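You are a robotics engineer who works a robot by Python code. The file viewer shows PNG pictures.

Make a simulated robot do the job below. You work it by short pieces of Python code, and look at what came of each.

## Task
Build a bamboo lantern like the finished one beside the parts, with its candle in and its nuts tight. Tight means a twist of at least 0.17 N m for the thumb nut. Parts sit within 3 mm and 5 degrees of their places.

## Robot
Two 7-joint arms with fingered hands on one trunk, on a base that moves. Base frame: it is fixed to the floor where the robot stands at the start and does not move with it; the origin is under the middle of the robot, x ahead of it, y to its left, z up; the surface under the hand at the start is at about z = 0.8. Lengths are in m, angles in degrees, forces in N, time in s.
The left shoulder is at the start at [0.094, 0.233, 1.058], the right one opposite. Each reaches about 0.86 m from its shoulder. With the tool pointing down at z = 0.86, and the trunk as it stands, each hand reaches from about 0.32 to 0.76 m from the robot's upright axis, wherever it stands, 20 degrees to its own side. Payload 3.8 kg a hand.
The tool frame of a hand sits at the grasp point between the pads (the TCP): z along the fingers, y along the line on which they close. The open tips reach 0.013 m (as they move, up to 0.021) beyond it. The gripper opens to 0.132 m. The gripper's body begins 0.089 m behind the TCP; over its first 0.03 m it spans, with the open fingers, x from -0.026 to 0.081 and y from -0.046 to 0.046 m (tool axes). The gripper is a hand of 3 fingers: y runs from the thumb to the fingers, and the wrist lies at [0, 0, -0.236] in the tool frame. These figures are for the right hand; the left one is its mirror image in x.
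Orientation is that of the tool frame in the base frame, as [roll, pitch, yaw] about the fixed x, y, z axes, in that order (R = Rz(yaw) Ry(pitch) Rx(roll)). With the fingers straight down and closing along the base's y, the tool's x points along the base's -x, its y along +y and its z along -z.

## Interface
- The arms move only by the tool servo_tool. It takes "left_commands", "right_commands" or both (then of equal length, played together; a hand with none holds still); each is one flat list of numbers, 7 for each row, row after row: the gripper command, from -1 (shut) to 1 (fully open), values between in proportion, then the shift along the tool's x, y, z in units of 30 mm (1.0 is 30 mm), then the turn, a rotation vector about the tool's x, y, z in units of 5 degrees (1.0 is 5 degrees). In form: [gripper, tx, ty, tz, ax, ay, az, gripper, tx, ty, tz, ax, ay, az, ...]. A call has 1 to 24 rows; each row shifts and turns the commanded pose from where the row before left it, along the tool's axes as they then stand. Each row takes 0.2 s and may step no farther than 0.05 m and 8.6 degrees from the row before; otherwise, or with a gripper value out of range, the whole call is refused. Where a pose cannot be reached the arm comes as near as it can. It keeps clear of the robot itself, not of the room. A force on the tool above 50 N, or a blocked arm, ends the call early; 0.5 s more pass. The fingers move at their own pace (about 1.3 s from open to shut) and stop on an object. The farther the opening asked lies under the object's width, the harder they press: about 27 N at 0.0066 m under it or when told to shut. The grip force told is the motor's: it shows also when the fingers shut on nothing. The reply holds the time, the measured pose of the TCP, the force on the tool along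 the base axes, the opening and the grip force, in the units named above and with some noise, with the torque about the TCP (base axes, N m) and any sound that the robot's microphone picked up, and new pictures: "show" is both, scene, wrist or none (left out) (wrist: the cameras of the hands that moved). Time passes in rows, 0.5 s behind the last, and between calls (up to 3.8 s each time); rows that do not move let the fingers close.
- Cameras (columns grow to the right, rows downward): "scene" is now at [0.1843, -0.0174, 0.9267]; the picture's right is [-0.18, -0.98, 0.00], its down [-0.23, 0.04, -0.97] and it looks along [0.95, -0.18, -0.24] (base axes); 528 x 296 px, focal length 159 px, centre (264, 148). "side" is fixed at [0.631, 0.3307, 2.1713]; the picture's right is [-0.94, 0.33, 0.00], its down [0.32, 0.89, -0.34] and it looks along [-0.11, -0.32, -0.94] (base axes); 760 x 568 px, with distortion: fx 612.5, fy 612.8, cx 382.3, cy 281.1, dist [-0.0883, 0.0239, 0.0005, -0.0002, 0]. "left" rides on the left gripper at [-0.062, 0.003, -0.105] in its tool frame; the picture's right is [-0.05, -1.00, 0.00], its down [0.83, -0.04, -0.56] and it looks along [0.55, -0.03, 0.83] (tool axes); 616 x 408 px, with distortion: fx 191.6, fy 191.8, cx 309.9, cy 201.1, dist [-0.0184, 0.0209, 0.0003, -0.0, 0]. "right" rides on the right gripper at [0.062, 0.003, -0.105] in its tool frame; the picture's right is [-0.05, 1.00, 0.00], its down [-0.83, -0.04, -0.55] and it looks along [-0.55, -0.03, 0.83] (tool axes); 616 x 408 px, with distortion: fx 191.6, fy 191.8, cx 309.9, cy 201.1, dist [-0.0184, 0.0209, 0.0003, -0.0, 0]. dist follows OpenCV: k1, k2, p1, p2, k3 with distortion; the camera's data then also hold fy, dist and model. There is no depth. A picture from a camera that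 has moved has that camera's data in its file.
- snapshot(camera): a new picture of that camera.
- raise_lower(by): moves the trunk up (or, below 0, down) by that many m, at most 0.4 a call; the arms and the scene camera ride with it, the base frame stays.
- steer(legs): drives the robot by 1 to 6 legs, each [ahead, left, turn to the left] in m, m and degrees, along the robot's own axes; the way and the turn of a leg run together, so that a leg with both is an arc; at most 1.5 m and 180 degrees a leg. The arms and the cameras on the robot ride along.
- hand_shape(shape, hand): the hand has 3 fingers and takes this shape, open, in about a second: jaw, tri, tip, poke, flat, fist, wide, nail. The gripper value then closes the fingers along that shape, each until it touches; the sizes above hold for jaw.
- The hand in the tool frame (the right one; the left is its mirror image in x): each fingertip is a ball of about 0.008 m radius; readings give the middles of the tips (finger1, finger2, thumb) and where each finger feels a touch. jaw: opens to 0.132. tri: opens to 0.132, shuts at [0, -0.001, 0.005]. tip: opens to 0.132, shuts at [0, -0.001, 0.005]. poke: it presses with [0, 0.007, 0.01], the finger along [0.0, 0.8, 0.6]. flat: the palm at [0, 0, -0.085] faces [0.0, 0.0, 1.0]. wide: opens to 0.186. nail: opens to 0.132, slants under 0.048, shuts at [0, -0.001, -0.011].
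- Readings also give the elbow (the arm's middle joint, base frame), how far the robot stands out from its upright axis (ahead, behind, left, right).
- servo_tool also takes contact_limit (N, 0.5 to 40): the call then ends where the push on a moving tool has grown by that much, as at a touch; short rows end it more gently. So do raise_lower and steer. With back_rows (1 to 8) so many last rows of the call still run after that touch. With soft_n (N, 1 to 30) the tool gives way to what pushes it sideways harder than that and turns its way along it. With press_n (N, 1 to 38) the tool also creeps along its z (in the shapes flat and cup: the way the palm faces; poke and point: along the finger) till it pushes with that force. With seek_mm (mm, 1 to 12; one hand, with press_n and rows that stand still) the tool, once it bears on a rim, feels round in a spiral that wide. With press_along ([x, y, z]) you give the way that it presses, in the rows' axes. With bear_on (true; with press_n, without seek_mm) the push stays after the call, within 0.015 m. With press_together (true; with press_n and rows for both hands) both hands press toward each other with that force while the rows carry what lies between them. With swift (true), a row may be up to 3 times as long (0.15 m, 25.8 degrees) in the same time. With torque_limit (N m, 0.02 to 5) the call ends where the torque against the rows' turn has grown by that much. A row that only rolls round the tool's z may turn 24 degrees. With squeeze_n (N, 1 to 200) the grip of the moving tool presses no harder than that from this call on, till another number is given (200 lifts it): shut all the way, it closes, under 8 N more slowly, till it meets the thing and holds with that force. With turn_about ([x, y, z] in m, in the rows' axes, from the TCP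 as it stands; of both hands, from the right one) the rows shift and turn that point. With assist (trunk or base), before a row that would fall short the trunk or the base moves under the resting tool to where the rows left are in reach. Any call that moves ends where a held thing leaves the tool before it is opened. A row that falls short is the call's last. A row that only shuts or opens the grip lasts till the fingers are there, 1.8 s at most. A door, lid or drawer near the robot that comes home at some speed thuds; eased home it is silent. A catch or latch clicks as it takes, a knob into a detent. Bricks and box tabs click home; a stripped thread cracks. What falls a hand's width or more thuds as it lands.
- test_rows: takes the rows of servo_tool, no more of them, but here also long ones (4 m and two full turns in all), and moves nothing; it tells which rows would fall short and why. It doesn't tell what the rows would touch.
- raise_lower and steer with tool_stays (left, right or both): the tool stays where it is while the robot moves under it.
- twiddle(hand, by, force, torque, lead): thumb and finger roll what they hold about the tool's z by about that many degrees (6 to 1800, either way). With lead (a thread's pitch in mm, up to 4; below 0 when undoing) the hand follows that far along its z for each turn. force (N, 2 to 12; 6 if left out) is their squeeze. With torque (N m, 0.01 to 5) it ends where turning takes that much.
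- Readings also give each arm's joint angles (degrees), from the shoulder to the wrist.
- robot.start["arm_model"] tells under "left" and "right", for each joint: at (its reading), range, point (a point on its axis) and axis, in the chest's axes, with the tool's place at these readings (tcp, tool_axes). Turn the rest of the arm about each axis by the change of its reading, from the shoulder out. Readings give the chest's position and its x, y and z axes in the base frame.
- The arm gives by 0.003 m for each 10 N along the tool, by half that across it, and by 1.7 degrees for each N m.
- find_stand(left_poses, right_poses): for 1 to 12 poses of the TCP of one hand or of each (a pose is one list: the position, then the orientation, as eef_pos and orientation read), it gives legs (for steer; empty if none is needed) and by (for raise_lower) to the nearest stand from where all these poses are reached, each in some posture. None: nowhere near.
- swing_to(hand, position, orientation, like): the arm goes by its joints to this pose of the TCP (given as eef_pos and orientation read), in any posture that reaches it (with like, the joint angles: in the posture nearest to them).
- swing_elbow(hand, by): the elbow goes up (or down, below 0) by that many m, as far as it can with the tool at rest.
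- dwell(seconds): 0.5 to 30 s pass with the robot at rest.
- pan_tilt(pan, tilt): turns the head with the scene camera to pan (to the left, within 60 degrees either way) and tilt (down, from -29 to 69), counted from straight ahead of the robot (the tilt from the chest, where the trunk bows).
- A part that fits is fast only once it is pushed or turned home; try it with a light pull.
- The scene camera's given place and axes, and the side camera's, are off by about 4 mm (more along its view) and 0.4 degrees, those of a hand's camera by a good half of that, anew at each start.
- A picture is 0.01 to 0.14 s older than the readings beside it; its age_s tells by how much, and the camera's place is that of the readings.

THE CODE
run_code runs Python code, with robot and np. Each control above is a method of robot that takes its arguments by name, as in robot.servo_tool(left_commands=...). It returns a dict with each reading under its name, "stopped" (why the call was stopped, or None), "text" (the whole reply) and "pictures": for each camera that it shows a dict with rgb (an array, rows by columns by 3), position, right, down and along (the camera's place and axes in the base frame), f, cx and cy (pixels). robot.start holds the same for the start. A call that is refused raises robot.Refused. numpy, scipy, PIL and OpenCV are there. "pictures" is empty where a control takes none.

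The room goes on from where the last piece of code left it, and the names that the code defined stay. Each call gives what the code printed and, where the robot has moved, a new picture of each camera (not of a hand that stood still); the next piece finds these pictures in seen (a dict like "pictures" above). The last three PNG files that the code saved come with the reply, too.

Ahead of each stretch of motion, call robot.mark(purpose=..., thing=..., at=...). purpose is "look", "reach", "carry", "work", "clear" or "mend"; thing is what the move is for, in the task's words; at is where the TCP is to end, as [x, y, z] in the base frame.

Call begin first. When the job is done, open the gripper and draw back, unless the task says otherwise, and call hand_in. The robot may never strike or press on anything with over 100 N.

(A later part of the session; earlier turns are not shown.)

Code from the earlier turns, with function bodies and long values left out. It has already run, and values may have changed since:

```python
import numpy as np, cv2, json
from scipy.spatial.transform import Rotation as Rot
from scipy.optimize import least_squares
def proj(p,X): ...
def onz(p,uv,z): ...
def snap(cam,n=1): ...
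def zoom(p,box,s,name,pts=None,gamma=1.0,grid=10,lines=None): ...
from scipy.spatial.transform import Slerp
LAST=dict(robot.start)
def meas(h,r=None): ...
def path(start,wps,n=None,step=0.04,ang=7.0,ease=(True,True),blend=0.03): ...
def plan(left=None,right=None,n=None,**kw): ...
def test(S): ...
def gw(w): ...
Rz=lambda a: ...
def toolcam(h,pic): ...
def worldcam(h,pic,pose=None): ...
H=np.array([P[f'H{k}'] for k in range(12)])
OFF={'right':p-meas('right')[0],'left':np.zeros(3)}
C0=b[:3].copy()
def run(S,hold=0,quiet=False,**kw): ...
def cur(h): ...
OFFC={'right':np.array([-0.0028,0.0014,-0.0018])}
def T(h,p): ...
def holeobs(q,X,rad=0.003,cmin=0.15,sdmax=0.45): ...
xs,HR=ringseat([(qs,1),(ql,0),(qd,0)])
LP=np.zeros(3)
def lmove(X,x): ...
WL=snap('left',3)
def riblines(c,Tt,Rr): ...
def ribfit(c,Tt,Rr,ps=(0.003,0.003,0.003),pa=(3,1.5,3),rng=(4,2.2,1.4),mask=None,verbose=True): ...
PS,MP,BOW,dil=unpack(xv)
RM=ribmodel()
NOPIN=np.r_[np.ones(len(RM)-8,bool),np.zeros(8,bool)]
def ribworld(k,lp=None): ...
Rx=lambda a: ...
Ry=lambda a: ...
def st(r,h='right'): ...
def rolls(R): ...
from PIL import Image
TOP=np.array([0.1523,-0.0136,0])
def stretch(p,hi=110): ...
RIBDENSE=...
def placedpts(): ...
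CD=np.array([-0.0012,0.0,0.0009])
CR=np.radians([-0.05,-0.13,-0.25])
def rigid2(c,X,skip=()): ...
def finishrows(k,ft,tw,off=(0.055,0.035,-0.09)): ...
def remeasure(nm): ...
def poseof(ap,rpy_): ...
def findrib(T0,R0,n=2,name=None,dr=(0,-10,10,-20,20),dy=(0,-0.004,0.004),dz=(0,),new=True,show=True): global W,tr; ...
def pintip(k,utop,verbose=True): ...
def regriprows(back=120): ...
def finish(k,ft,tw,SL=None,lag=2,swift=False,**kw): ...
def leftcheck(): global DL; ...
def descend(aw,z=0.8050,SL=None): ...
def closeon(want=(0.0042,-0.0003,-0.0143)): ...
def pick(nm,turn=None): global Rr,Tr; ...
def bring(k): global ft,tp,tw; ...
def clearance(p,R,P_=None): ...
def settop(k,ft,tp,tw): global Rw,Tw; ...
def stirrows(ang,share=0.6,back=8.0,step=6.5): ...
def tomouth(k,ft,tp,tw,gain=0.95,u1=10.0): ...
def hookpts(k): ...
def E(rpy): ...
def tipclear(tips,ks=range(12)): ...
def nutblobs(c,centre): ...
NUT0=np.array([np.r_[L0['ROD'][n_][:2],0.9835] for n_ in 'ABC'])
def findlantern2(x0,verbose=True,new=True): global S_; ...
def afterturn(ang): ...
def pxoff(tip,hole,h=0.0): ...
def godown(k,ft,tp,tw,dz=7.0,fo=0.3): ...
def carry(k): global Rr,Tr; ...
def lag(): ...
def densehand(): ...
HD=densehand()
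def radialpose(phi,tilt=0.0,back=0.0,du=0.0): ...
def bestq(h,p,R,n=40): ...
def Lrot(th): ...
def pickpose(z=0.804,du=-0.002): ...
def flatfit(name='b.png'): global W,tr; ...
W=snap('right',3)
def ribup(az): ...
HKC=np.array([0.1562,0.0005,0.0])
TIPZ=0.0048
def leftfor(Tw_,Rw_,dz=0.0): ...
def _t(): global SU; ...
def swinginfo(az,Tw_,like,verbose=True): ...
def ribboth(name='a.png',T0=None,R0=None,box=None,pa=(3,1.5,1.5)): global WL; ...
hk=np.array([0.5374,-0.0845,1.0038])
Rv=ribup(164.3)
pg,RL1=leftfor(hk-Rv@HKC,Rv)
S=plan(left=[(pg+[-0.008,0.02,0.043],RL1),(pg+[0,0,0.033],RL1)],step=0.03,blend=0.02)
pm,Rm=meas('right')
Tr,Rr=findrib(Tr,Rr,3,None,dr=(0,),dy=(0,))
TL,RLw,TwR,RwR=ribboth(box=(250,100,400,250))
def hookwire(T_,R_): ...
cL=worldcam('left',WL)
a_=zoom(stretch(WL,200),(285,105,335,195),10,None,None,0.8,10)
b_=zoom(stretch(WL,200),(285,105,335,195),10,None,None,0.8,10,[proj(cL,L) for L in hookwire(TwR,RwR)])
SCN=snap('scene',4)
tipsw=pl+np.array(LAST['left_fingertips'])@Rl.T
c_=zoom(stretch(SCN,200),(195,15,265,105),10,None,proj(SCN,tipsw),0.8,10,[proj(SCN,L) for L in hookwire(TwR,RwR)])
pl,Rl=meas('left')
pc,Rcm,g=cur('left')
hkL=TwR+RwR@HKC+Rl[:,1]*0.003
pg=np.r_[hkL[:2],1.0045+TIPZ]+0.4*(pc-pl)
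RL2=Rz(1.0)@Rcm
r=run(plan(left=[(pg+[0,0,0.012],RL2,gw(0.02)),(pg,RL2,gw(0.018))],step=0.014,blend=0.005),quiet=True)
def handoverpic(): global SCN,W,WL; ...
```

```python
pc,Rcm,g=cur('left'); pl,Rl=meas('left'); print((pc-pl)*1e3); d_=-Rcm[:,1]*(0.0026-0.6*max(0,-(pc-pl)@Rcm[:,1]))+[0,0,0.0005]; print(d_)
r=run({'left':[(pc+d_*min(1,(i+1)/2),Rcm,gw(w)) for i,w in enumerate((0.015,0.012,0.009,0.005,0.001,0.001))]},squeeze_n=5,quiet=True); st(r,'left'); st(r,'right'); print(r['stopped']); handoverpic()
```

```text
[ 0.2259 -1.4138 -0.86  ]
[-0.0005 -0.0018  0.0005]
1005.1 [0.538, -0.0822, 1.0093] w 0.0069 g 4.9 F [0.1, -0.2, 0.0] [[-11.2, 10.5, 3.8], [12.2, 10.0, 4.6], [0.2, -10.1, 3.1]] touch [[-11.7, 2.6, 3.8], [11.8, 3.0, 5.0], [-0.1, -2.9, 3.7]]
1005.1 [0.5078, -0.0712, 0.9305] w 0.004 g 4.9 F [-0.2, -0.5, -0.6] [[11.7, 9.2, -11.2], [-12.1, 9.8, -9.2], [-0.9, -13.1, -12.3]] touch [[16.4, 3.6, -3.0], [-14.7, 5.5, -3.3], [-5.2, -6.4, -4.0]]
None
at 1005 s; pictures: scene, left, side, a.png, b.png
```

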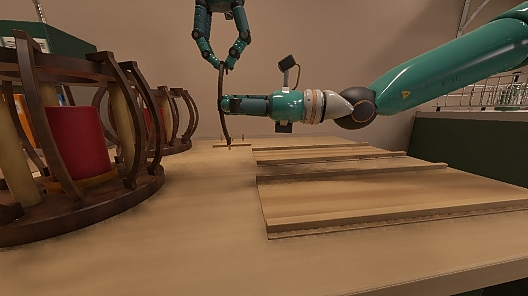

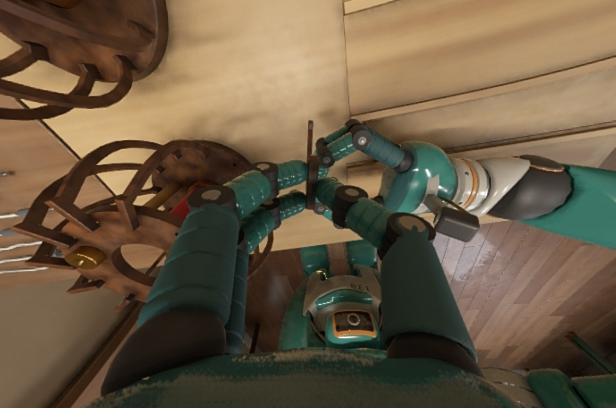

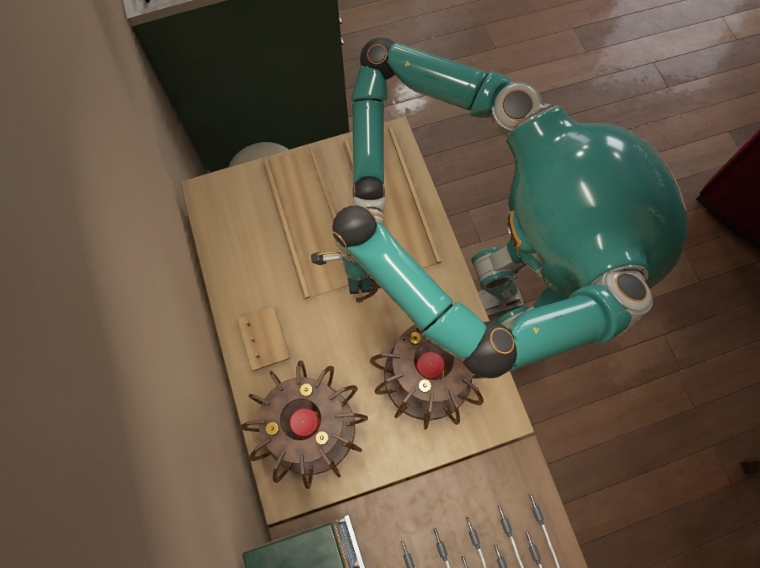

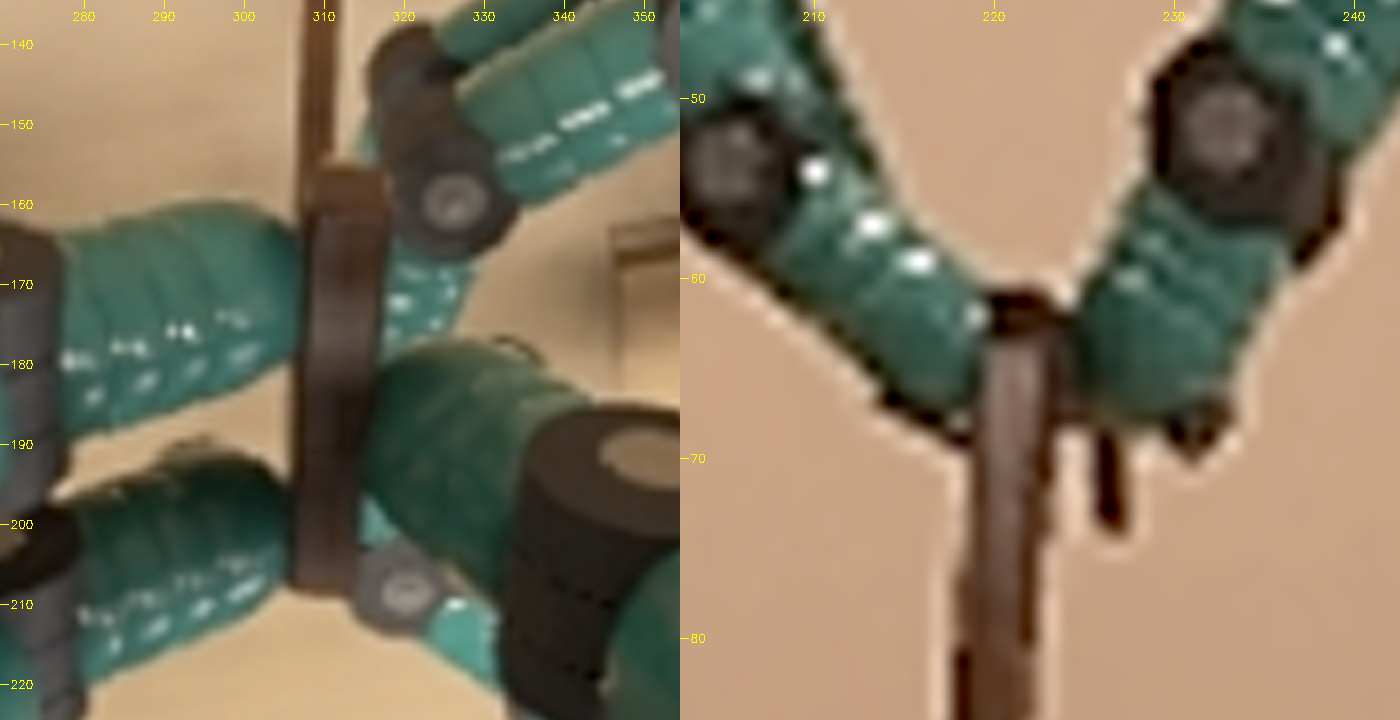

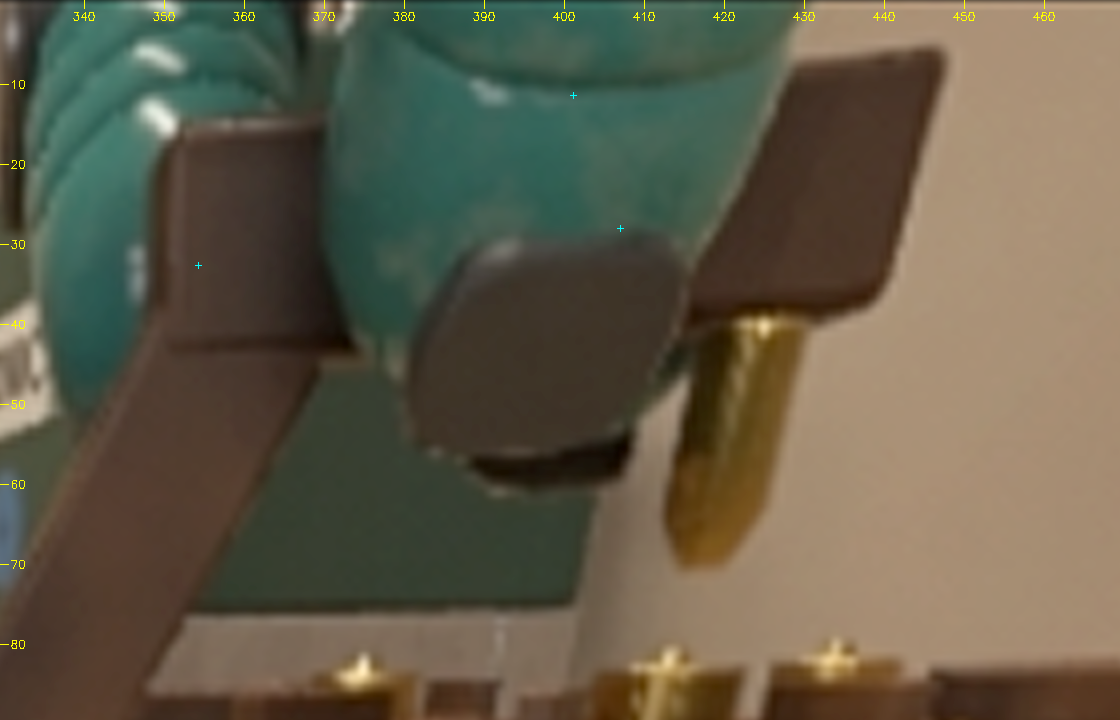

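```python
pc,Rcm,g=cur('right'); robot.mark(purpose='clear',thing='rib',at=[float(x) for x in pc])
r=run({'right':[(pc,Rcm,gw(w)) for w in (0.009,0.016,0.024)]},quiet=True); st(r,'left'); st(r,'right')
W=snap('right',3); tr=toolcam('right',W); mk_=NOPIN&~((RM[:,0]>152)&(RM[:,1]>-14)&(RM[:,1]<11))
T1,R1=ribfit(tr,Tr,Rr,pa=(4,3,3),ps=(0.002,0.004,0.004),rng=(9,6,4,2.2,1.4),mask=mk_); pm,Rm=meas('right'); pl,Rl=meas('left')
TwR,RwR=pm+Rm@T1+OFF['right']-OFF['left'],Rm@R1; TrL,RrL=Rl.T@(TwR-pl),Rl.T@RwR; print('hook in left tool',(TrL+RrL@HKC)*1e3,'foot',TrL*1e3); print(RrL.round(3))
zoom(W,(200,0,500,330),3,'b.png',None,0.7,20,riblines(tr,T1,R1)); WL=snap('left',3); tl=toolcam('left',WL); zoom(stretch(WL,200),(280,105,345,220),8,'a.png',None,0.8,10,[proj(tl,L) for L in hookwire(TrL,RrL)]);
```

```text
1006.9 [0.538, -0.0823, 1.0093] w 0.0061 g 5.2 F [-0.1, -0.9, 0.0] [[-12.2, 10.8, 4.6], [12.2, 10.0, 4.6], [0.2, -10.1, 3.1]] touch [[-12.0, 3.1, 4.0], [11.5, 3.2, 4.9], [-0.3, -3.1, 2.3]]
1006.9 [0.5078, -0.0711, 0.9305] w 0.0219 g 0.0 F [-0.3, 0.0, 0.1] [[11.3, 20.0, -9.4], [-12.2, 20.5, -11.3], [-0.5, -21.7, -12.0]] touch None
  ribfit d [ 0.34 -0.09  2.18  2.24  0.52 -0.2  -0.12] n 111 med 0.14
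hook in left tool [ 0.2731 -1.072   5.5779] foot [ -4.1037  -1.3595 161.7171]
[[ 0.025  1.    -0.019]
 [ 0.002 -0.019 -1.   ]
 [-1.     0.025 -0.002]]
at 1007 s; pictures: scene, right, side, b.png, a.png
```

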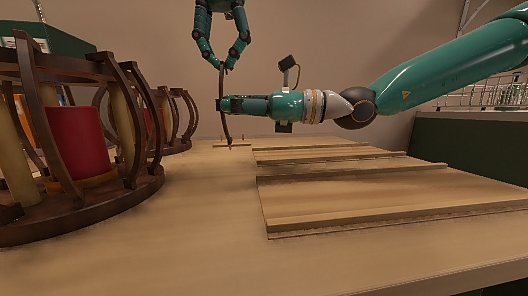

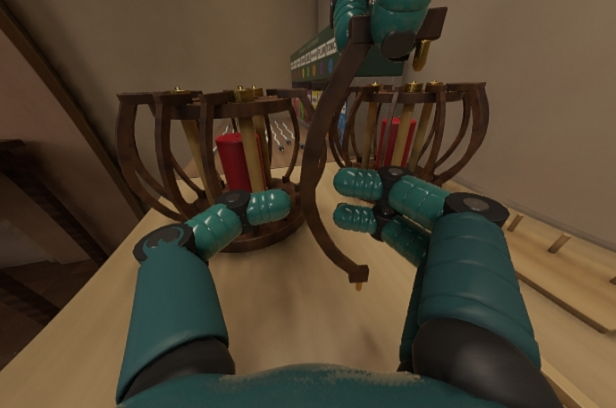

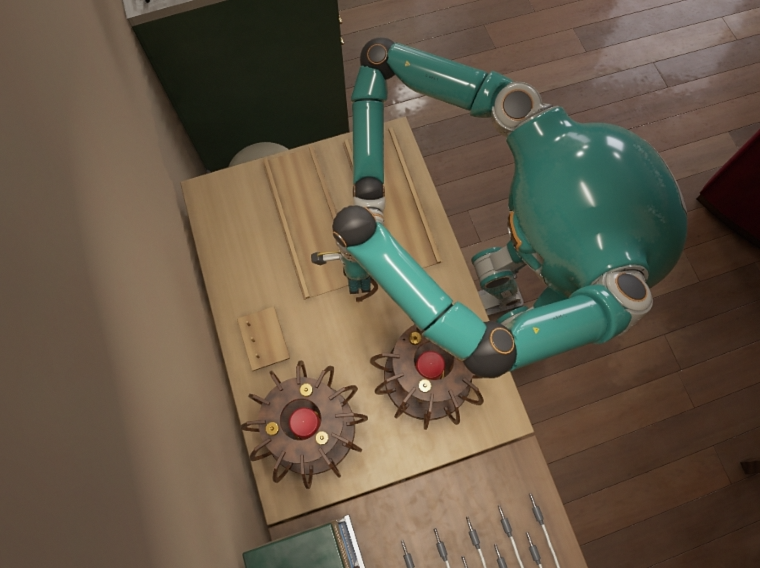

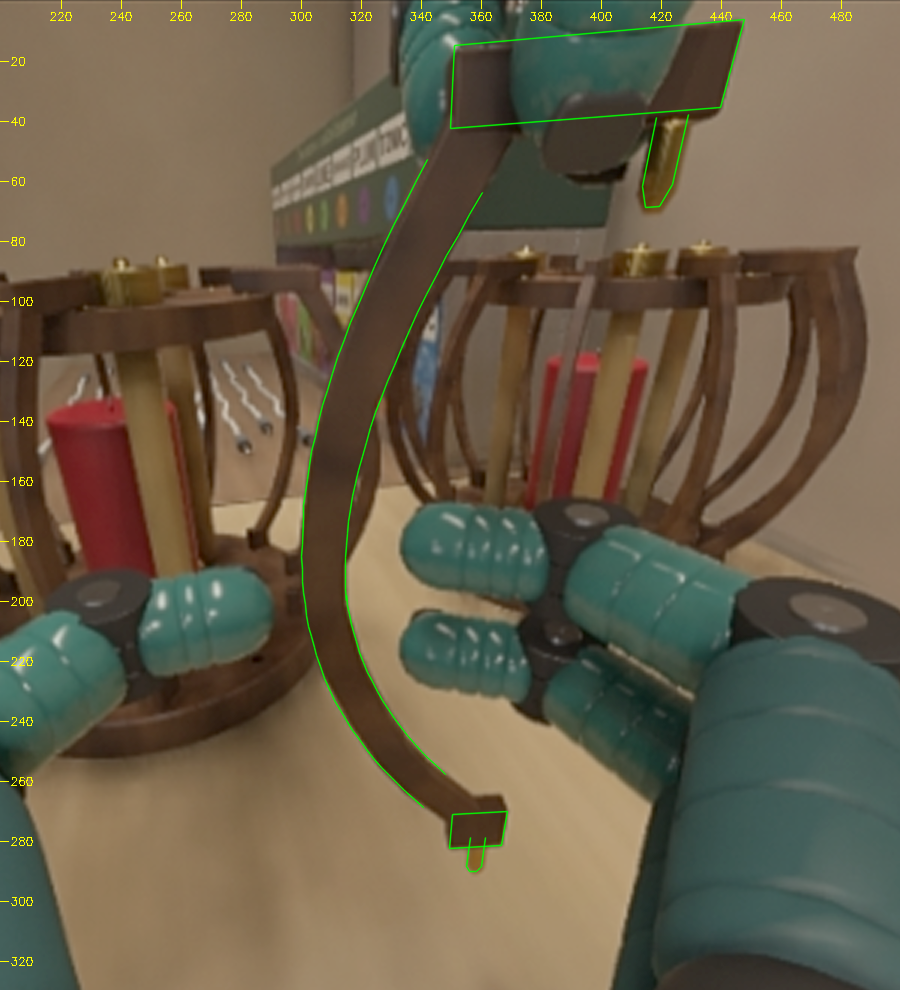

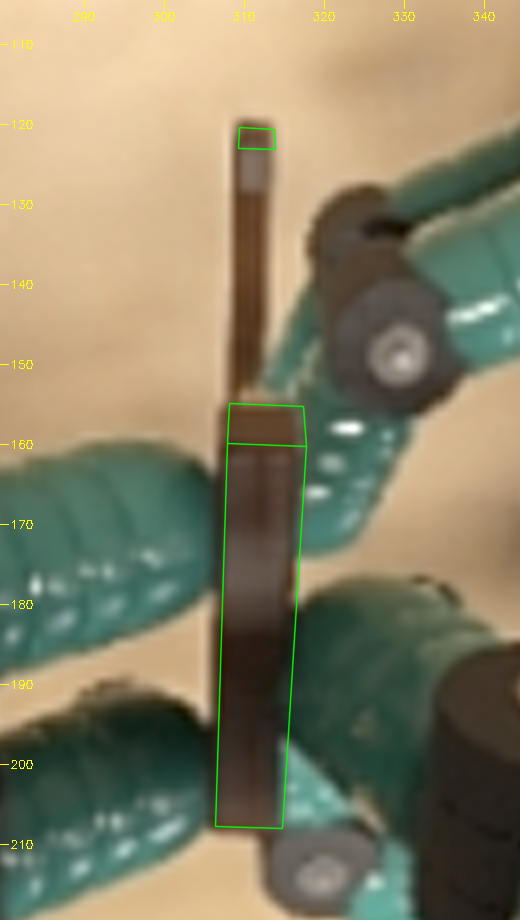

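```python
K_=0; Hk,Rd=ribworld(0); print(Hk,np.degrees(np.arctan2(Rd[1,1],Rd[0,1])))
def leftpose(off,Rw_=None):
    Hk,Rd=ribworld(0); Rw_=Rd if Rw_ is None else Rw_; R=Rw_@RrL.T; return T('left',Hk+Rd@np.array(off,float)-R@TrL),R
def _t():
    global SC0
    pc,Rcm,g=cur('left'); pP,RP=leftpose((0.028,0.040,0)); sl=Slerp([0,1],Rot.from_matrix([Rcm,RP])); zr=meas('right')[1][:,2]*[1,1,0]
    SL=path((pc,Rcm,g),[(pc+zr*0.025,sl(0.04).as_matrix(),g),(0.5*(pc+zr*0.025+pP)+[0.008,0.008,0.002],sl(0.5).as_matrix(),g),(pP,RP,g)],step=0.018,ang=8.2,blend=0.02); SC0={'left':SL}; print(len(SL),pP)
    pm,Rm=meas('right'); Y=pm+HD@Rm.T
    for p,R,g in SL[::2]+[SL[-1]]:
        X=p+(TrL+RIBDENSE@RrL.T)@R.T; Z=p+(HD*[-1,1,1])@R.T
        print(p.round(3),'rib-right %.3f'%np.linalg.norm(X[:,None]-Y[None],axis=2).min(),'hands %.3f'%np.linalg.norm(Z[:,None]-Y[None],axis=2).min(),'rib-ribs',clearance(p+OFFC['left'],R,TrL+RIBDENSE@RrL.T),'rib r %.3f'%np.linalg.norm((X-C0)[:,:2],axis=1).min())
    test(SC0)
    for al,p in [(74,(0.53,-0.03,0.945)),(85,(0.525,-0.025,0.945)),(95,(0.525,-0.015,0.945)),(95,(0.525,-0.015,0.935))]:
        z=np.array([np.cos(np.radians(al)),np.sin(np.radians(al)),0]); x=np.array([0,0,1.0]); R=np.c_[x,np.cross(z,x),z]; p=np.array(p); c=worldcam('right',W,(p,R))
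        d=np.linalg.norm((p+HD@R.T)[:,None]-(Hk+[0,0,0.01]+RIBDENSE@Rd.T)[None],axis=2).min()
        print(al,p,'foot',proj(c,Hk).round(0),'top',proj(c,HR[8]).round(0),'dist %.3f'%np.linalg.norm(c['position']-Hk),clearance(p,R,HD),'own rib %.3f'%d)
_t()
```

```text
[0.4996 0.0518 0.8235] -55.270334783197534
20 [0.5241 0.0203 1.0124]
[ 0.539 -0.077  1.009] rib-right 0.010 hands 0.059 rib-ribs (np.float64(0.08), np.float64(0.187)) rib r 0.198
[ 0.543 -0.058  1.009] rib-right 0.018 hands 0.062 rib-ribs (np.float64(0.071), np.float64(0.17)) rib r 0.188
[ 0.544 -0.042  1.01 ] rib-right 0.022 hands 0.068 rib-ribs (np.float64(0.068), np.float64(0.156)) rib r 0.184
[ 0.543 -0.03   1.011] rib-right 0.026 hands 0.076 rib-ribs (np.float64(0.069), np.float64(0.146)) rib r 0.180
[ 0.542 -0.02   1.012] rib-right 0.030 hands 0.085 rib-ribs (np.float64(0.072), np.float64(0.14)) rib r 0.167
[ 0.54  -0.011  1.012] rib-right 0.032 hands 0.087 rib-ribs (np.float64(0.075), np.float64(0.135)) rib r 0.154
[ 0.536 -0.002  1.013] rib-right 0.038 hands 0.089 rib-ribs (np.float64(0.072), np.float64(0.133)) rib r 0.140
[0.532 0.007 1.013] rib-right 0.048 hands 0.091 rib-ribs (np.float64(0.065), np.float64(0.133)) rib r 0.127
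[0.528 0.014 1.013] rib-right 0.059 hands 0.093 rib-ribs (np.float64(0.062), np.float64(0.129)) rib r 0.116
[0.525 0.02  1.012] rib-right 0.069 hands 0.094 rib-ribs (np.float64(0.06), np.float64(0.12)) rib r 0.109
[0.524 0.02  1.012] rib-right 0.070 hands 0.094 rib-ribs (np.float64(0.06), np.float64(0.119)) rib r 0.108
  test: every row is in reach
left fingertips at the last pose, as now bent (base frame): [[0.508, 0.024, 1.008], [0.522, 0.005, 1.008], [0.532, 0.026, 1.009]]
74 [ 0.53  -0.03   0.945] foot [[276. 246.]] top [[241. 120.]] dist 0.257 (np.float64(0.036), np.float64(0.13)) own rib 0.049
85 [ 0.525 -0.025  0.945] foot [[291. 243.]] top [[266. 118.]] dist 0.256 (np.float64(0.04), np.float64(0.12)) own rib 0.049
95 [ 0.525 -0.015  0.945] foot [[301. 246.]] top [[281. 117.]] dist 0.251 (np.float64(0.04), np.float64(0.104)) own rib 0.039
95 [ 0.525 -0.015  0.935] foot [[300. 240.]] top [[280. 105.]] dist 0.244 (np.float64(0.037), np.float64(0.103)) own rib 0.039
at 1007 s; pictures: scene, side
```

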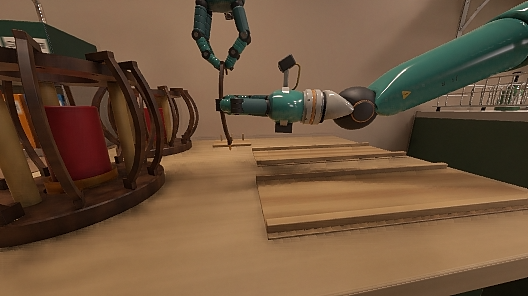

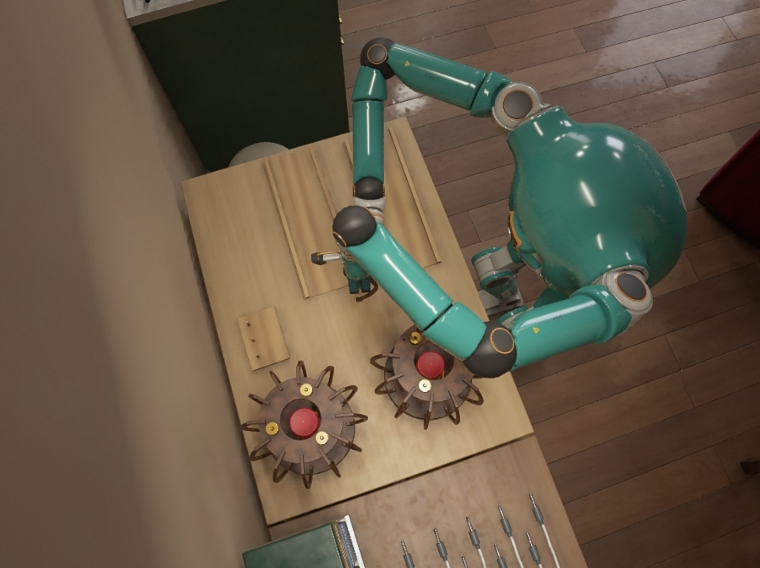

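```python
robot.mark(purpose='carry',thing='rib',at=[float(x) for x in leftpose((0.006,0,0))[0]])
r=run(SC0); st(r,'left')
def leftlook(name='a.png',box=(280,85,345,215)):
    global WL,tl,cL
    WL=snap('left',4); tl=toolcam('left',WL); pl,Rl=meas('left'); cL=worldcam('left',WL,(pl+OFF['left'],Rl))
    a=zoom(stretch(WL,200),box,7,None,None,0.8,10); b=zoom(stretch(WL,200),box,7,None,proj(cL,np.r_[HR[[8]],H[[0]]]),0.8,10,[proj(tl,L) for L in hookwire(TrL,RrL)]); Image.fromarray(np.hstack([a,b])).save(name)
leftlook()
```

```text
t 1011.3 stopped: None
  left [0.5243, 0.0212, 1.0124] [179.7, -1.2, -56.2] F [0.6, 0.4, 0.5] T [0.0, -0.01, 0.01] w 0.0055 g 4.5 q [148.3, 58.1, -96.1, 89.4, -59.1, 89.7, 93.0]
  | left_touch: [[-0.0115, 0.0046, 0.0053], [0.011, 0.0044, 0.004], [0.0002, -0.0014, 0.0037]]
  | left joints allow a turn about the tool's z of: [270.0, -90.0]
1011.3 [0.5243, 0.0212, 1.0124] w 0.0055 g 4.5 F [0.6, 0.4, 0.5] [[-11.8, 10.6, 4.9], [12.2, 10.0, 4.6], [0.2, -10.1, 3.1]] touch [[-11.5, 4.6, 5.3], [11.0, 4.4, 4.0], [0.2, -1.4, 3.7]]
at 1011 s; pictures: scene, left, side, a.png
```

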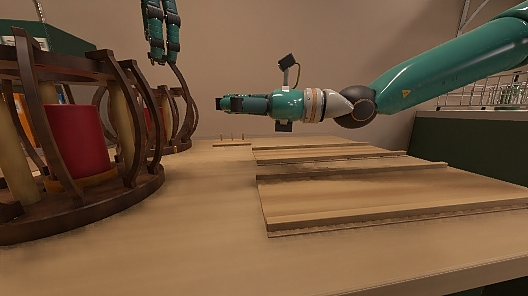

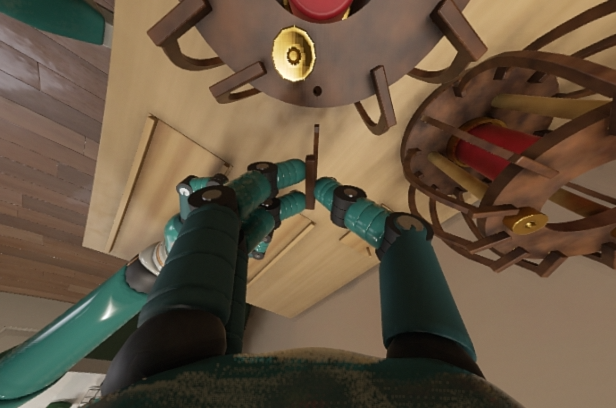

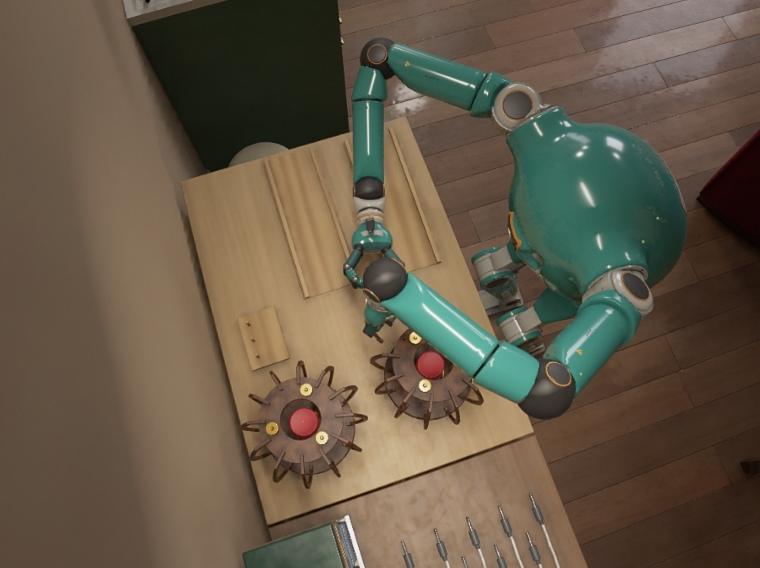

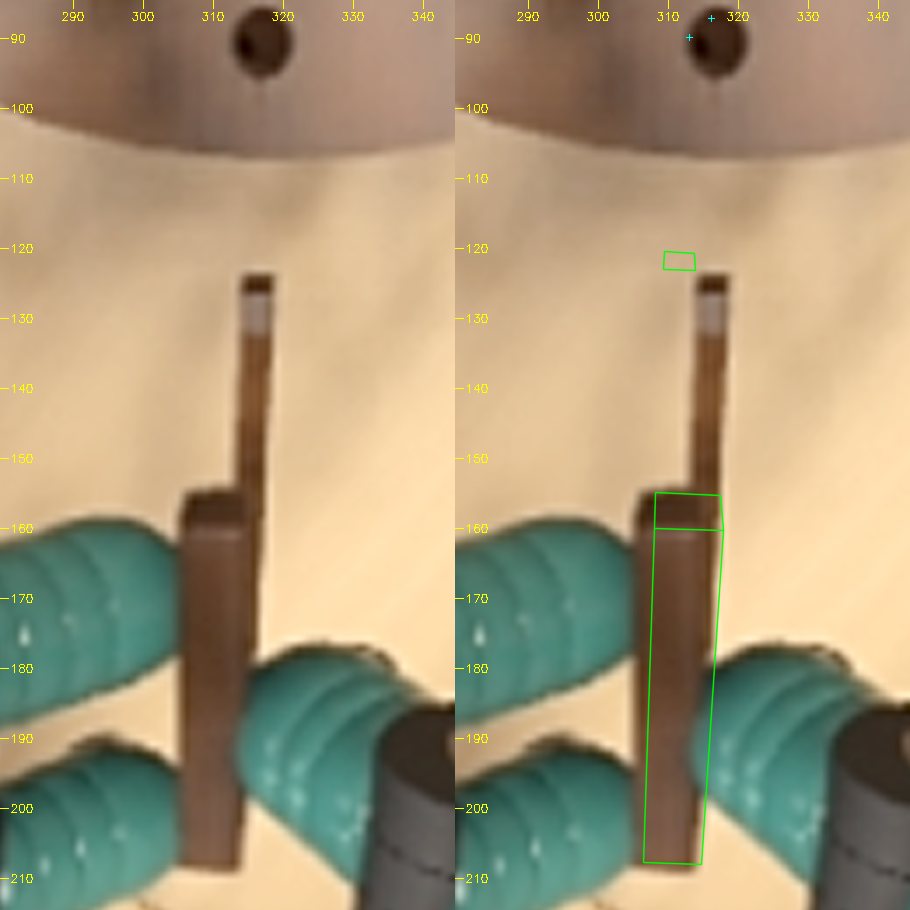

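```python
FEAT=np.array([[0,-5.8,0],[14,-5.8,0],[152.3,MP['hin'],0],[MP['htop'],MP['hin'],0],[MP['htop'],MP['hout'],0]])*1e-3
def fitleft(uv,idx,T0,R0,pa=(3,3,3)):
    def pose(x):
        R=R0@Rot.from_rotvec(np.radians(x[3:])).as_matrix(); return T0+R0@HKC+x[:3]*1e-3-R@HKC,R
    def f(x):
        T_,R_=pose(x); return np.r_[((proj(tl,T_+FEAT[idx]@R_.T)-np.array(uv))/0.35).ravel(),x[:3]/[2,2,0.4],x[3:]/np.array(pa)]
    s=least_squares(f,np.zeros(6)); print('  d',s.x.round(2),'res',(s.fun[:2*len(idx)]*0.35).round(1)); return pose(s.x)
TrL,RrL=fitleft([(316.4,124.2),(316.3,126.8),(310.5,154.5),(310.0,160.2),(309.4,208.8)],[0,1,2,3,4],TrL,RrL); print('hook',(TrL+RrL@HKC)*1e3,'foot',TrL*1e3)
K,UV=holeobs(cL,HR[[8]],0.00275); print(UV); OL=OFF['left']+(HR[8]-onz(cL,UV,HR[8,2])[0]); print('left true-read',OL*1e3)
nb=[]; U=proj(cL,lmove(NUT0,LP)); print('nuts predicted',U.round(1))
pl,Rl=meas('left'); Tw,Rw=pl+OL+Rl@TrL,Rl@RrL; print('foot',Rd.T@(Tw-Hk)*1e3,'top',Rd.T@(Tw+Rw@TOP-HR[8])*1e3,rolls(Rd.T@Rw))
W=snap('right',4); pm,Rm=meas('right'); cT=worldcam('right',W,(pm+CD,Rot.from_rotvec(CR).as_matrix()@Rm)); zoom(stretch(W),(220,40,400,260),4.5,'b.png',proj(cT,np.r_[H[[0]],HR[[8]]]),0.8,20,riblines(cT,Tw,Rw));
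```

```text
d [ 0.14  1.07 -0.2   1.53  2.89 -1.61] res [ 0.1  0.1 -0.1 -0.1  0.1  0.7 -0.1 -0.4  0.  -0.3]
hook [ 0.4166 -0.0058  5.3737] foot [  0.1673  -8.2779 161.3551]
[[317.0658  90.579 ]]
left true-read [-4.5992 -1.2115  1.3472]
nuts predicted [[  291.     49.6]
 [  549.6  -345.2]
 [  -25.4 -1495.8]]
foot [28.9154 41.227   5.7367] top [30.1669 37.7863 -2.6192] [ 1.6974  2.6827 -1.4148]
at 1011 s; pictures: b.png
```

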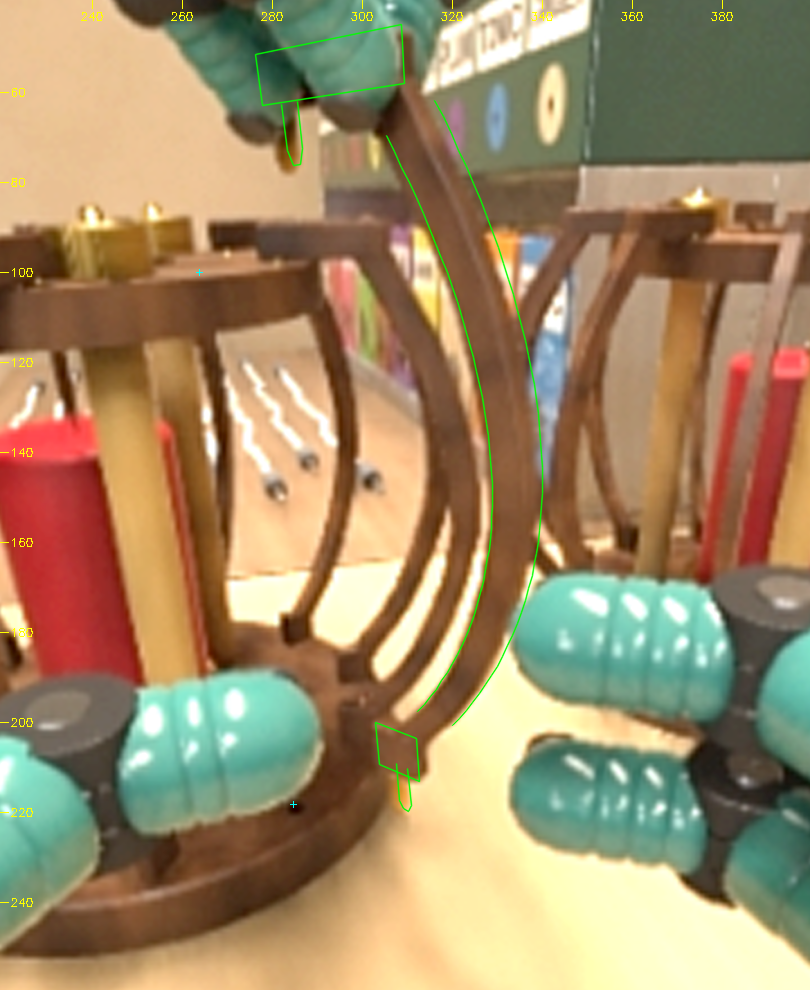

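```python
def leftwanted(off,Tw,Rw,relax=0.5):
    Hk,Rd=ribworld(0); pc,Rcm,g=cur('left'); pl,Rl=meas('left'); pt=pl+OL; dR=Rd@Rw.T; pn=Hk+Rd@np.array(off,float)+dR@(pt-Tw)
    return pc+(pn-pt)-relax*(pc-pl),dR@Rcm
p1,R1=leftwanted((0.026,0.02,0),Tw,Rw); p2,R2=leftwanted((0.0225,0,0),Tw,Rw); al=80; z_=np.array([np.cos(np.radians(al)),np.sin(np.radians(al)),0]); x_=np.array([0,0,1.0]); RO=np.c_[x_,np.cross(z_,x_),z_]; pO=np.array([0.527,-0.022,0.938])
SL=plan(left=[(p1,R1),(p2,R2)],step=0.009,blend=0.01)['left']; SR=plan(right=[(pO,RO)],step=0.016)['right']; SR=[cur('right')]*3+SR; N=max(len(SL),len(SR)); S={'left':SL+[SL[-1]]*(N-len(SL)),'right':SR+[SR[-1]]*(N-len(SR))}
d_=[np.linalg.norm((pl_+OL+(TrL+RIBDENSE@RrL.T)@Rl_.T)[:,None]-(p+HD@R.T)[None],axis=2).min() for (pl_,Rl_,_),(p,R,_) in zip(S['left'],S['right'])]; print(N,np.round(d_,3)); assert min(d_)>0.02; test(S)
r=run(S); st(r,'left'); leftlook(box=(280,115,345,215))
def rightlook(Tw,Rw,name='b.png'):
    global W,cT
    W=snap('right',6); pm,Rm=meas('right'); cT=worldcam('right',W,(pm+CD,Rot.from_rotvec(CR).as_matrix()@Rm)); u=proj(cT,H[0])[0]; v=proj(cT,HR[8])[0]
    bf=(u[0]-14,u[1]-22,u[0]+14,u[1]+8); bt=(v[0]-21,v[1]-33,v[0]+21,v[1]+12)
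    a=zoom(stretch(W,150),bf,20,None,None,0.8,5); b=zoom(stretch(W,150),bf,20,None,proj(cT,H[[0]]),0.8,5,riblines(cT,Tw,Rw)); c=zoom(stretch(W,200),bt,13.34,None,proj(cT,HR[[8]]),0.8,5)
    h=min(a.shape[0],c.shape[0]); Image.fromarray(np.hstack([a[:h],b[:h],c[:h]])).save(name)
pl,Rl=meas('left'); Tw,Rw=pl+OL+Rl@TrL,Rl@RrL; print('foot',Rd.T@(Tw-Hk)*1e3,'top',Rd.T@(Tw+Rw@TOP-HR[8])*1e3); rightlook(Tw,Rw)
```

```text
9 [0.071 0.074 0.079 0.08  0.074 0.063 0.052 0.045 0.042]
  test: every row is in reach
left fingertips at the last pose, as now bent (base frame): [[0.488, 0.057, 1.002], [0.502, 0.037, 1.002], [0.512, 0.058, 1.003]]
right fingertips at the last pose, as now bent (base frame): [[0.545, -0.035, 0.95], [0.545, -0.036, 0.926], [0.504, -0.03, 0.938]]
t 1013.4 stopped: None
  left [0.5051, 0.0537, 1.0051] [177.0, 0.0, -58.0] F [0.2, 0.4, -0.9] T [0.0, -0.01, 0.02] w 0.0048 g 5.0 q [147.0, 64.1, -95.6, 94.2, -57.9, 91.0, 90.2]
  right [0.5258, -0.0229, 0.9381] [66.9, -89.8, -166.9] F [0.8, 0.7, -1.2] T [-0.01, 0.0, 0.0] w 0.0219 g 0.0 q [110.9, 64.7, -98.0, 109.2, -116.8, -27.2, -69.5]
  | left_touch: [[-0.0127, 0.004, 0.0046], [0.0111, 0.0045, 0.004], [-0.0001, -0.0021, 0.0043]]
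  | left joints allow a turn about the tool's z of: [270.0, -90.0]
  | right joints allow a turn about the tool's z of: [250.0, -140.0]
1013.4 [0.5051, 0.0537, 1.0051] w 0.0048 g 5.0 F [0.2, 0.4, -0.9] [[-11.8, 10.6, 4.9], [12.2, 10.0, 4.6], [0.2, -10.1, 3.1]] touch [[-12.7, 4.0, 4.6], [11.1, 4.5, 4.0], [-0.1, -2.1, 4.3]]
foot [21.4056  0.0698  0.9124] top [23.1833 -0.0821  0.1113]
at 1013 s; pictures: scene, right, left, side, a.png, b.png
```

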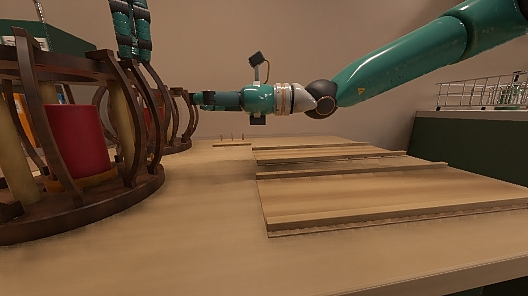

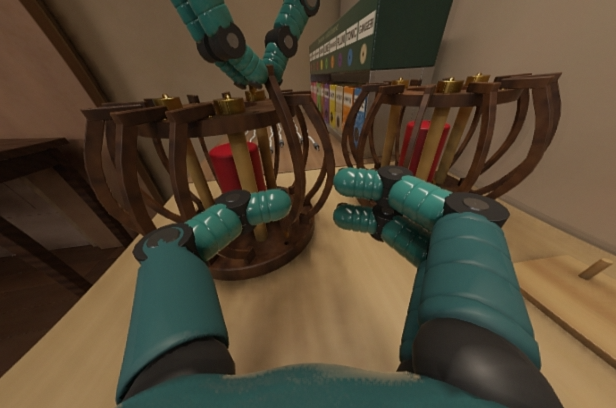

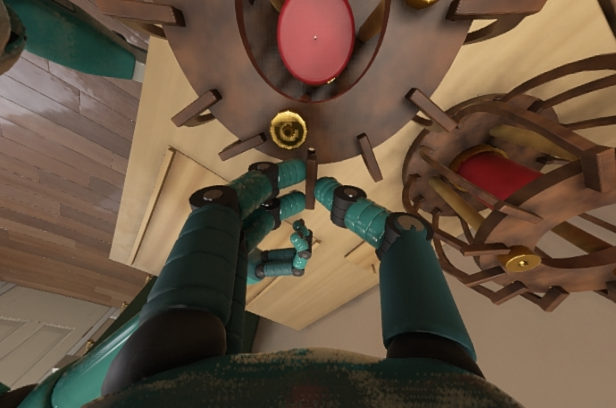

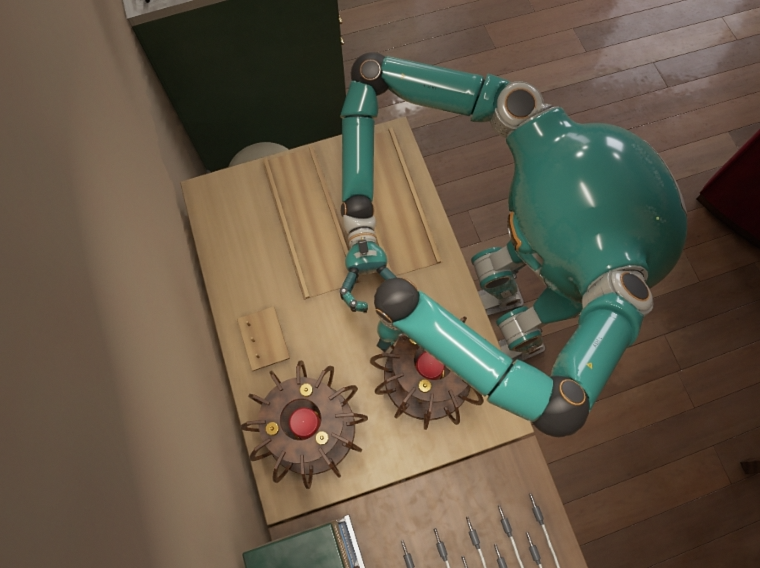

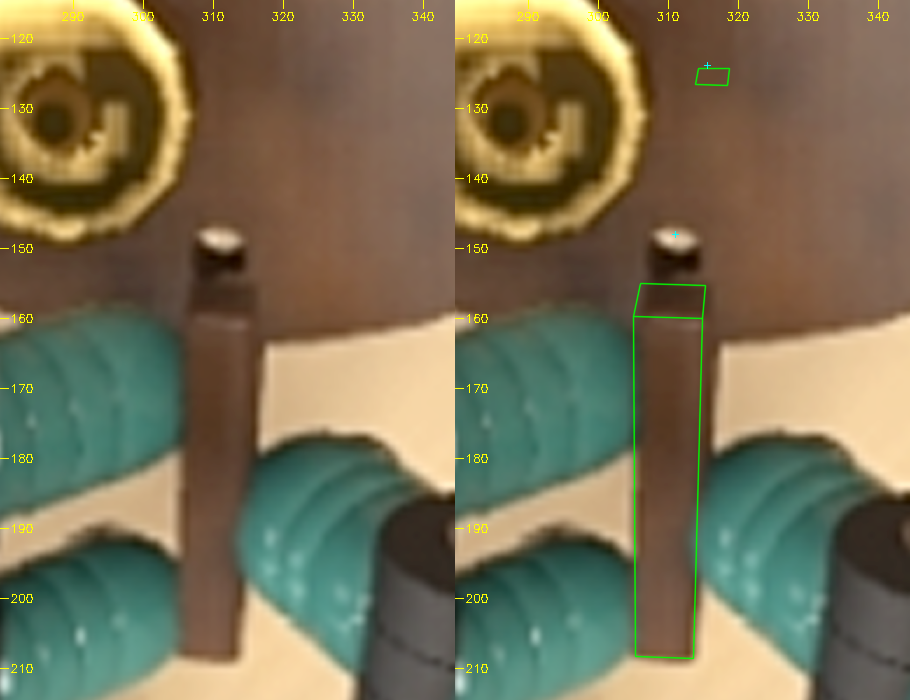

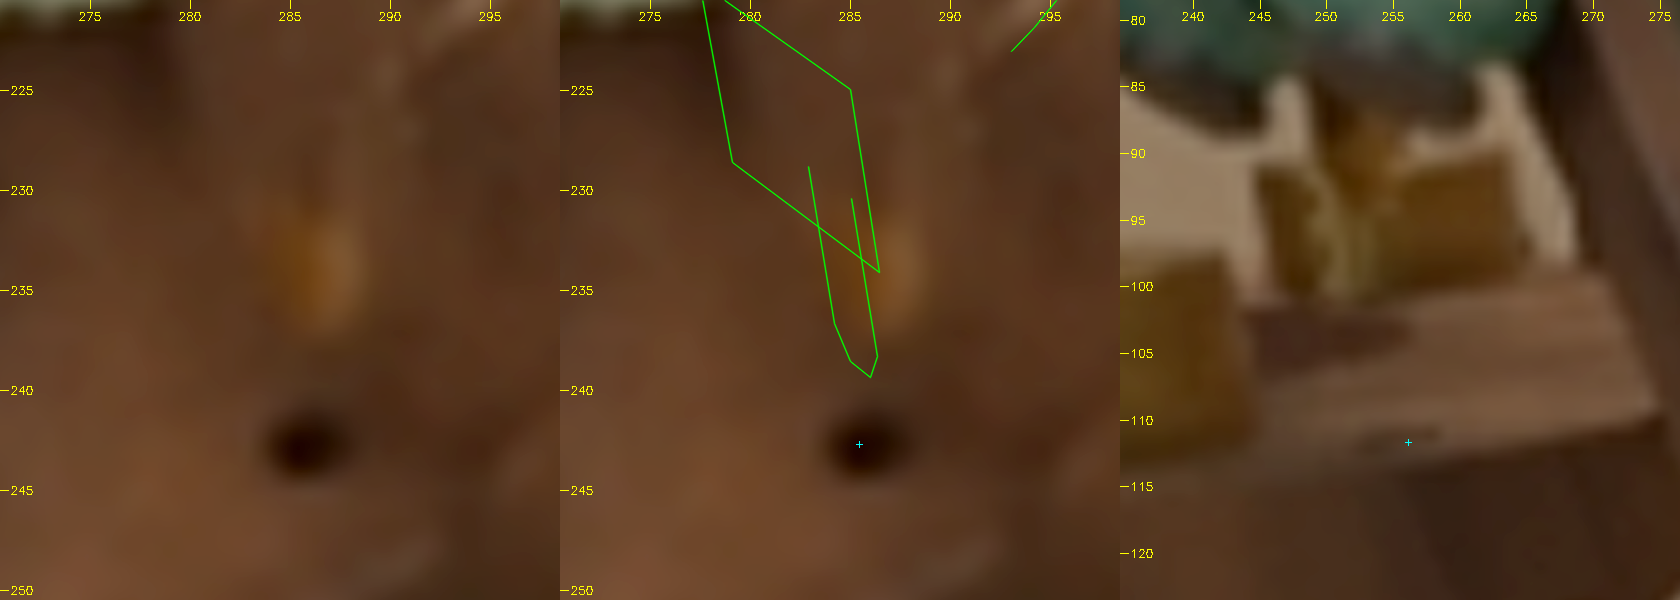

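```python
for h_ in (7.5,8.5,9.5): print(h_,pxoff((286.7,236.7),(285.7,242.8),h_))
def topheight(tip,hole):
    """top pin tip over the ring (mm), taking it to be over its hole"""
    P0=onz(cT,hole,HR[8,2])[0]; hs=np.arange(-6,25,0.05); U=proj(cT,P0+hs[:,None]*[0,0,1e-3]); i=np.argmin(np.abs(U[:,1]-tip[1])); return round(hs[i],1),round(tip[0]-U[i,0],1)
print(topheight((253,94.7),(255.3,111.4)))
im=W['rgb'].astype(float); f_=cv2.GaussianBlur((im[...,1]-im[...,2])/(im.sum(2)+15),(0,0),0.4); g_=np.clip((f_-f_[225:245,278:295].min())/np.ptp(f_[225:245,278:295]),0,1)*255
a_=zoom(np.dstack([g_]*3).astype(np.uint8),(276,222,298,248),26,None,None,1.0,5); b_=zoom(stretch(W,110),(276,222,298,248),26,None,None,0.9,5); Image.fromarray(np.hstack([a_,b_])).save('a.png')
print((cur('left')[0]-meas('left')[0])*1e3,np.degrees(Rot.from_matrix(cur('left')[1]@meas('left')[1].T).as_rotvec()))
```

```text
7.5 [ 7.5 -0.9  3.4]
8.5 [8.5 0.  2.9]
9.5 [9.5 0.9 2.3]
(np.float64(12.9), np.float64(0.8))
[-0.6425 -1.0857  1.1173] [-0.0401 -0.1947  0.0278]
at 1013 s; pictures: a.png
```

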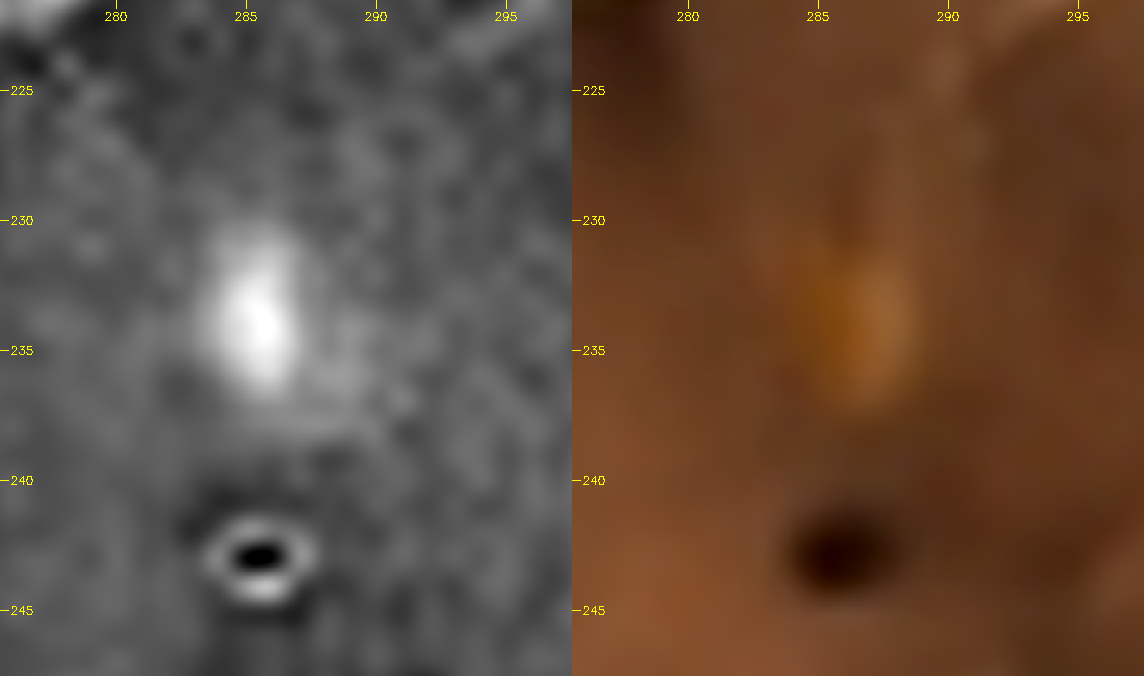

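```python
def leftfix(ft,tp,du,n=4,relax=0.5,tw=0.0):
    """foot and top offsets (o,w in mm) are taken out in the first rows; then down by du mm"""
    Hk,Rd=ribworld(0); pl,Rl=meas('left'); u=((pl+OL+Rl@TrL)-Hk)[2]
    Tw=Hk+Rd@np.array([u,ft[0]*1e-3,ft[1]*1e-3]); Rw=Rd@Ry(-np.degrees((tp[1]-ft[1])/152.3))@Rz(np.degrees((tp[0]-ft[0])/152.3))@Rx(tw)
    p,R=leftwanted((u,0,0),Tw,Rw,relax); pc,Rcm,g=cur('left'); p[2]=pc[2]; sl=Slerp([0,1],Rot.from_matrix([Rcm,R])); print('  move',(Rd.T@(p-pc)*1e3).round(1),np.degrees(Rd.T@Rot.from_matrix(R@Rcm.T).as_rotvec()).round(2))
    S=[(pc+(p-pc)*t,sl(t).as_matrix(),g) for t in (0.55,1.0)]+[(p-[0,0,du*1e-3*(i+1)/(n-2)],R,g) for i in range(n-2)]
    r=run({'left':S},quiet=True); st(r,'left'); pl,Rl=meas('left'); pc,Rcm,_=cur('left')
    print('  cmd-read',(Rd.T@(pc-pl)*1e3).round(1),np.degrees(Rd.T@Rot.from_matrix(Rcm@Rl.T).as_rotvec()).round(2),r['stopped'])
    Tw,Rw=pl+OL+Rl@TrL,Rl@RrL; print('  by reading: foot',(Rd.T@(Tw-Hk)*1e3).round(1),'top',(Rd.T@(Tw+Rw@TOP-HR[8])*1e3).round(1)); leftlook(box=(285,135,335,215)); rightlook(Tw,Rw); return r
leftfix((-0.6,2.5),(0.2,0.5),5.5)
```

```text
move [ 0.  -0.5  0.2] [-0.   -0.75 -0.3 ]
1014.7 [0.5041, 0.0524, 1.0014] w 0.0048 g 5.3 F [-0.6, 0.0, -0.1] [[-11.8, 10.6, 4.9], [12.2, 10.0, 4.6], [0.2, -10.1, 3.1]] touch [[-12.5, 3.7, 4.8], [11.6, 4.4, 4.0], [0.6, -1.9, 4.2]]
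  cmd-read [-0.7 -0.5  0.6] [ 0.13  0.2  -0.18] None
  by reading: foot [17.7  1.3 -2.9] top [19.4  0.5 -1.6]
at 1015 s; pictures: scene, right, left, side, a.png, b.png
```

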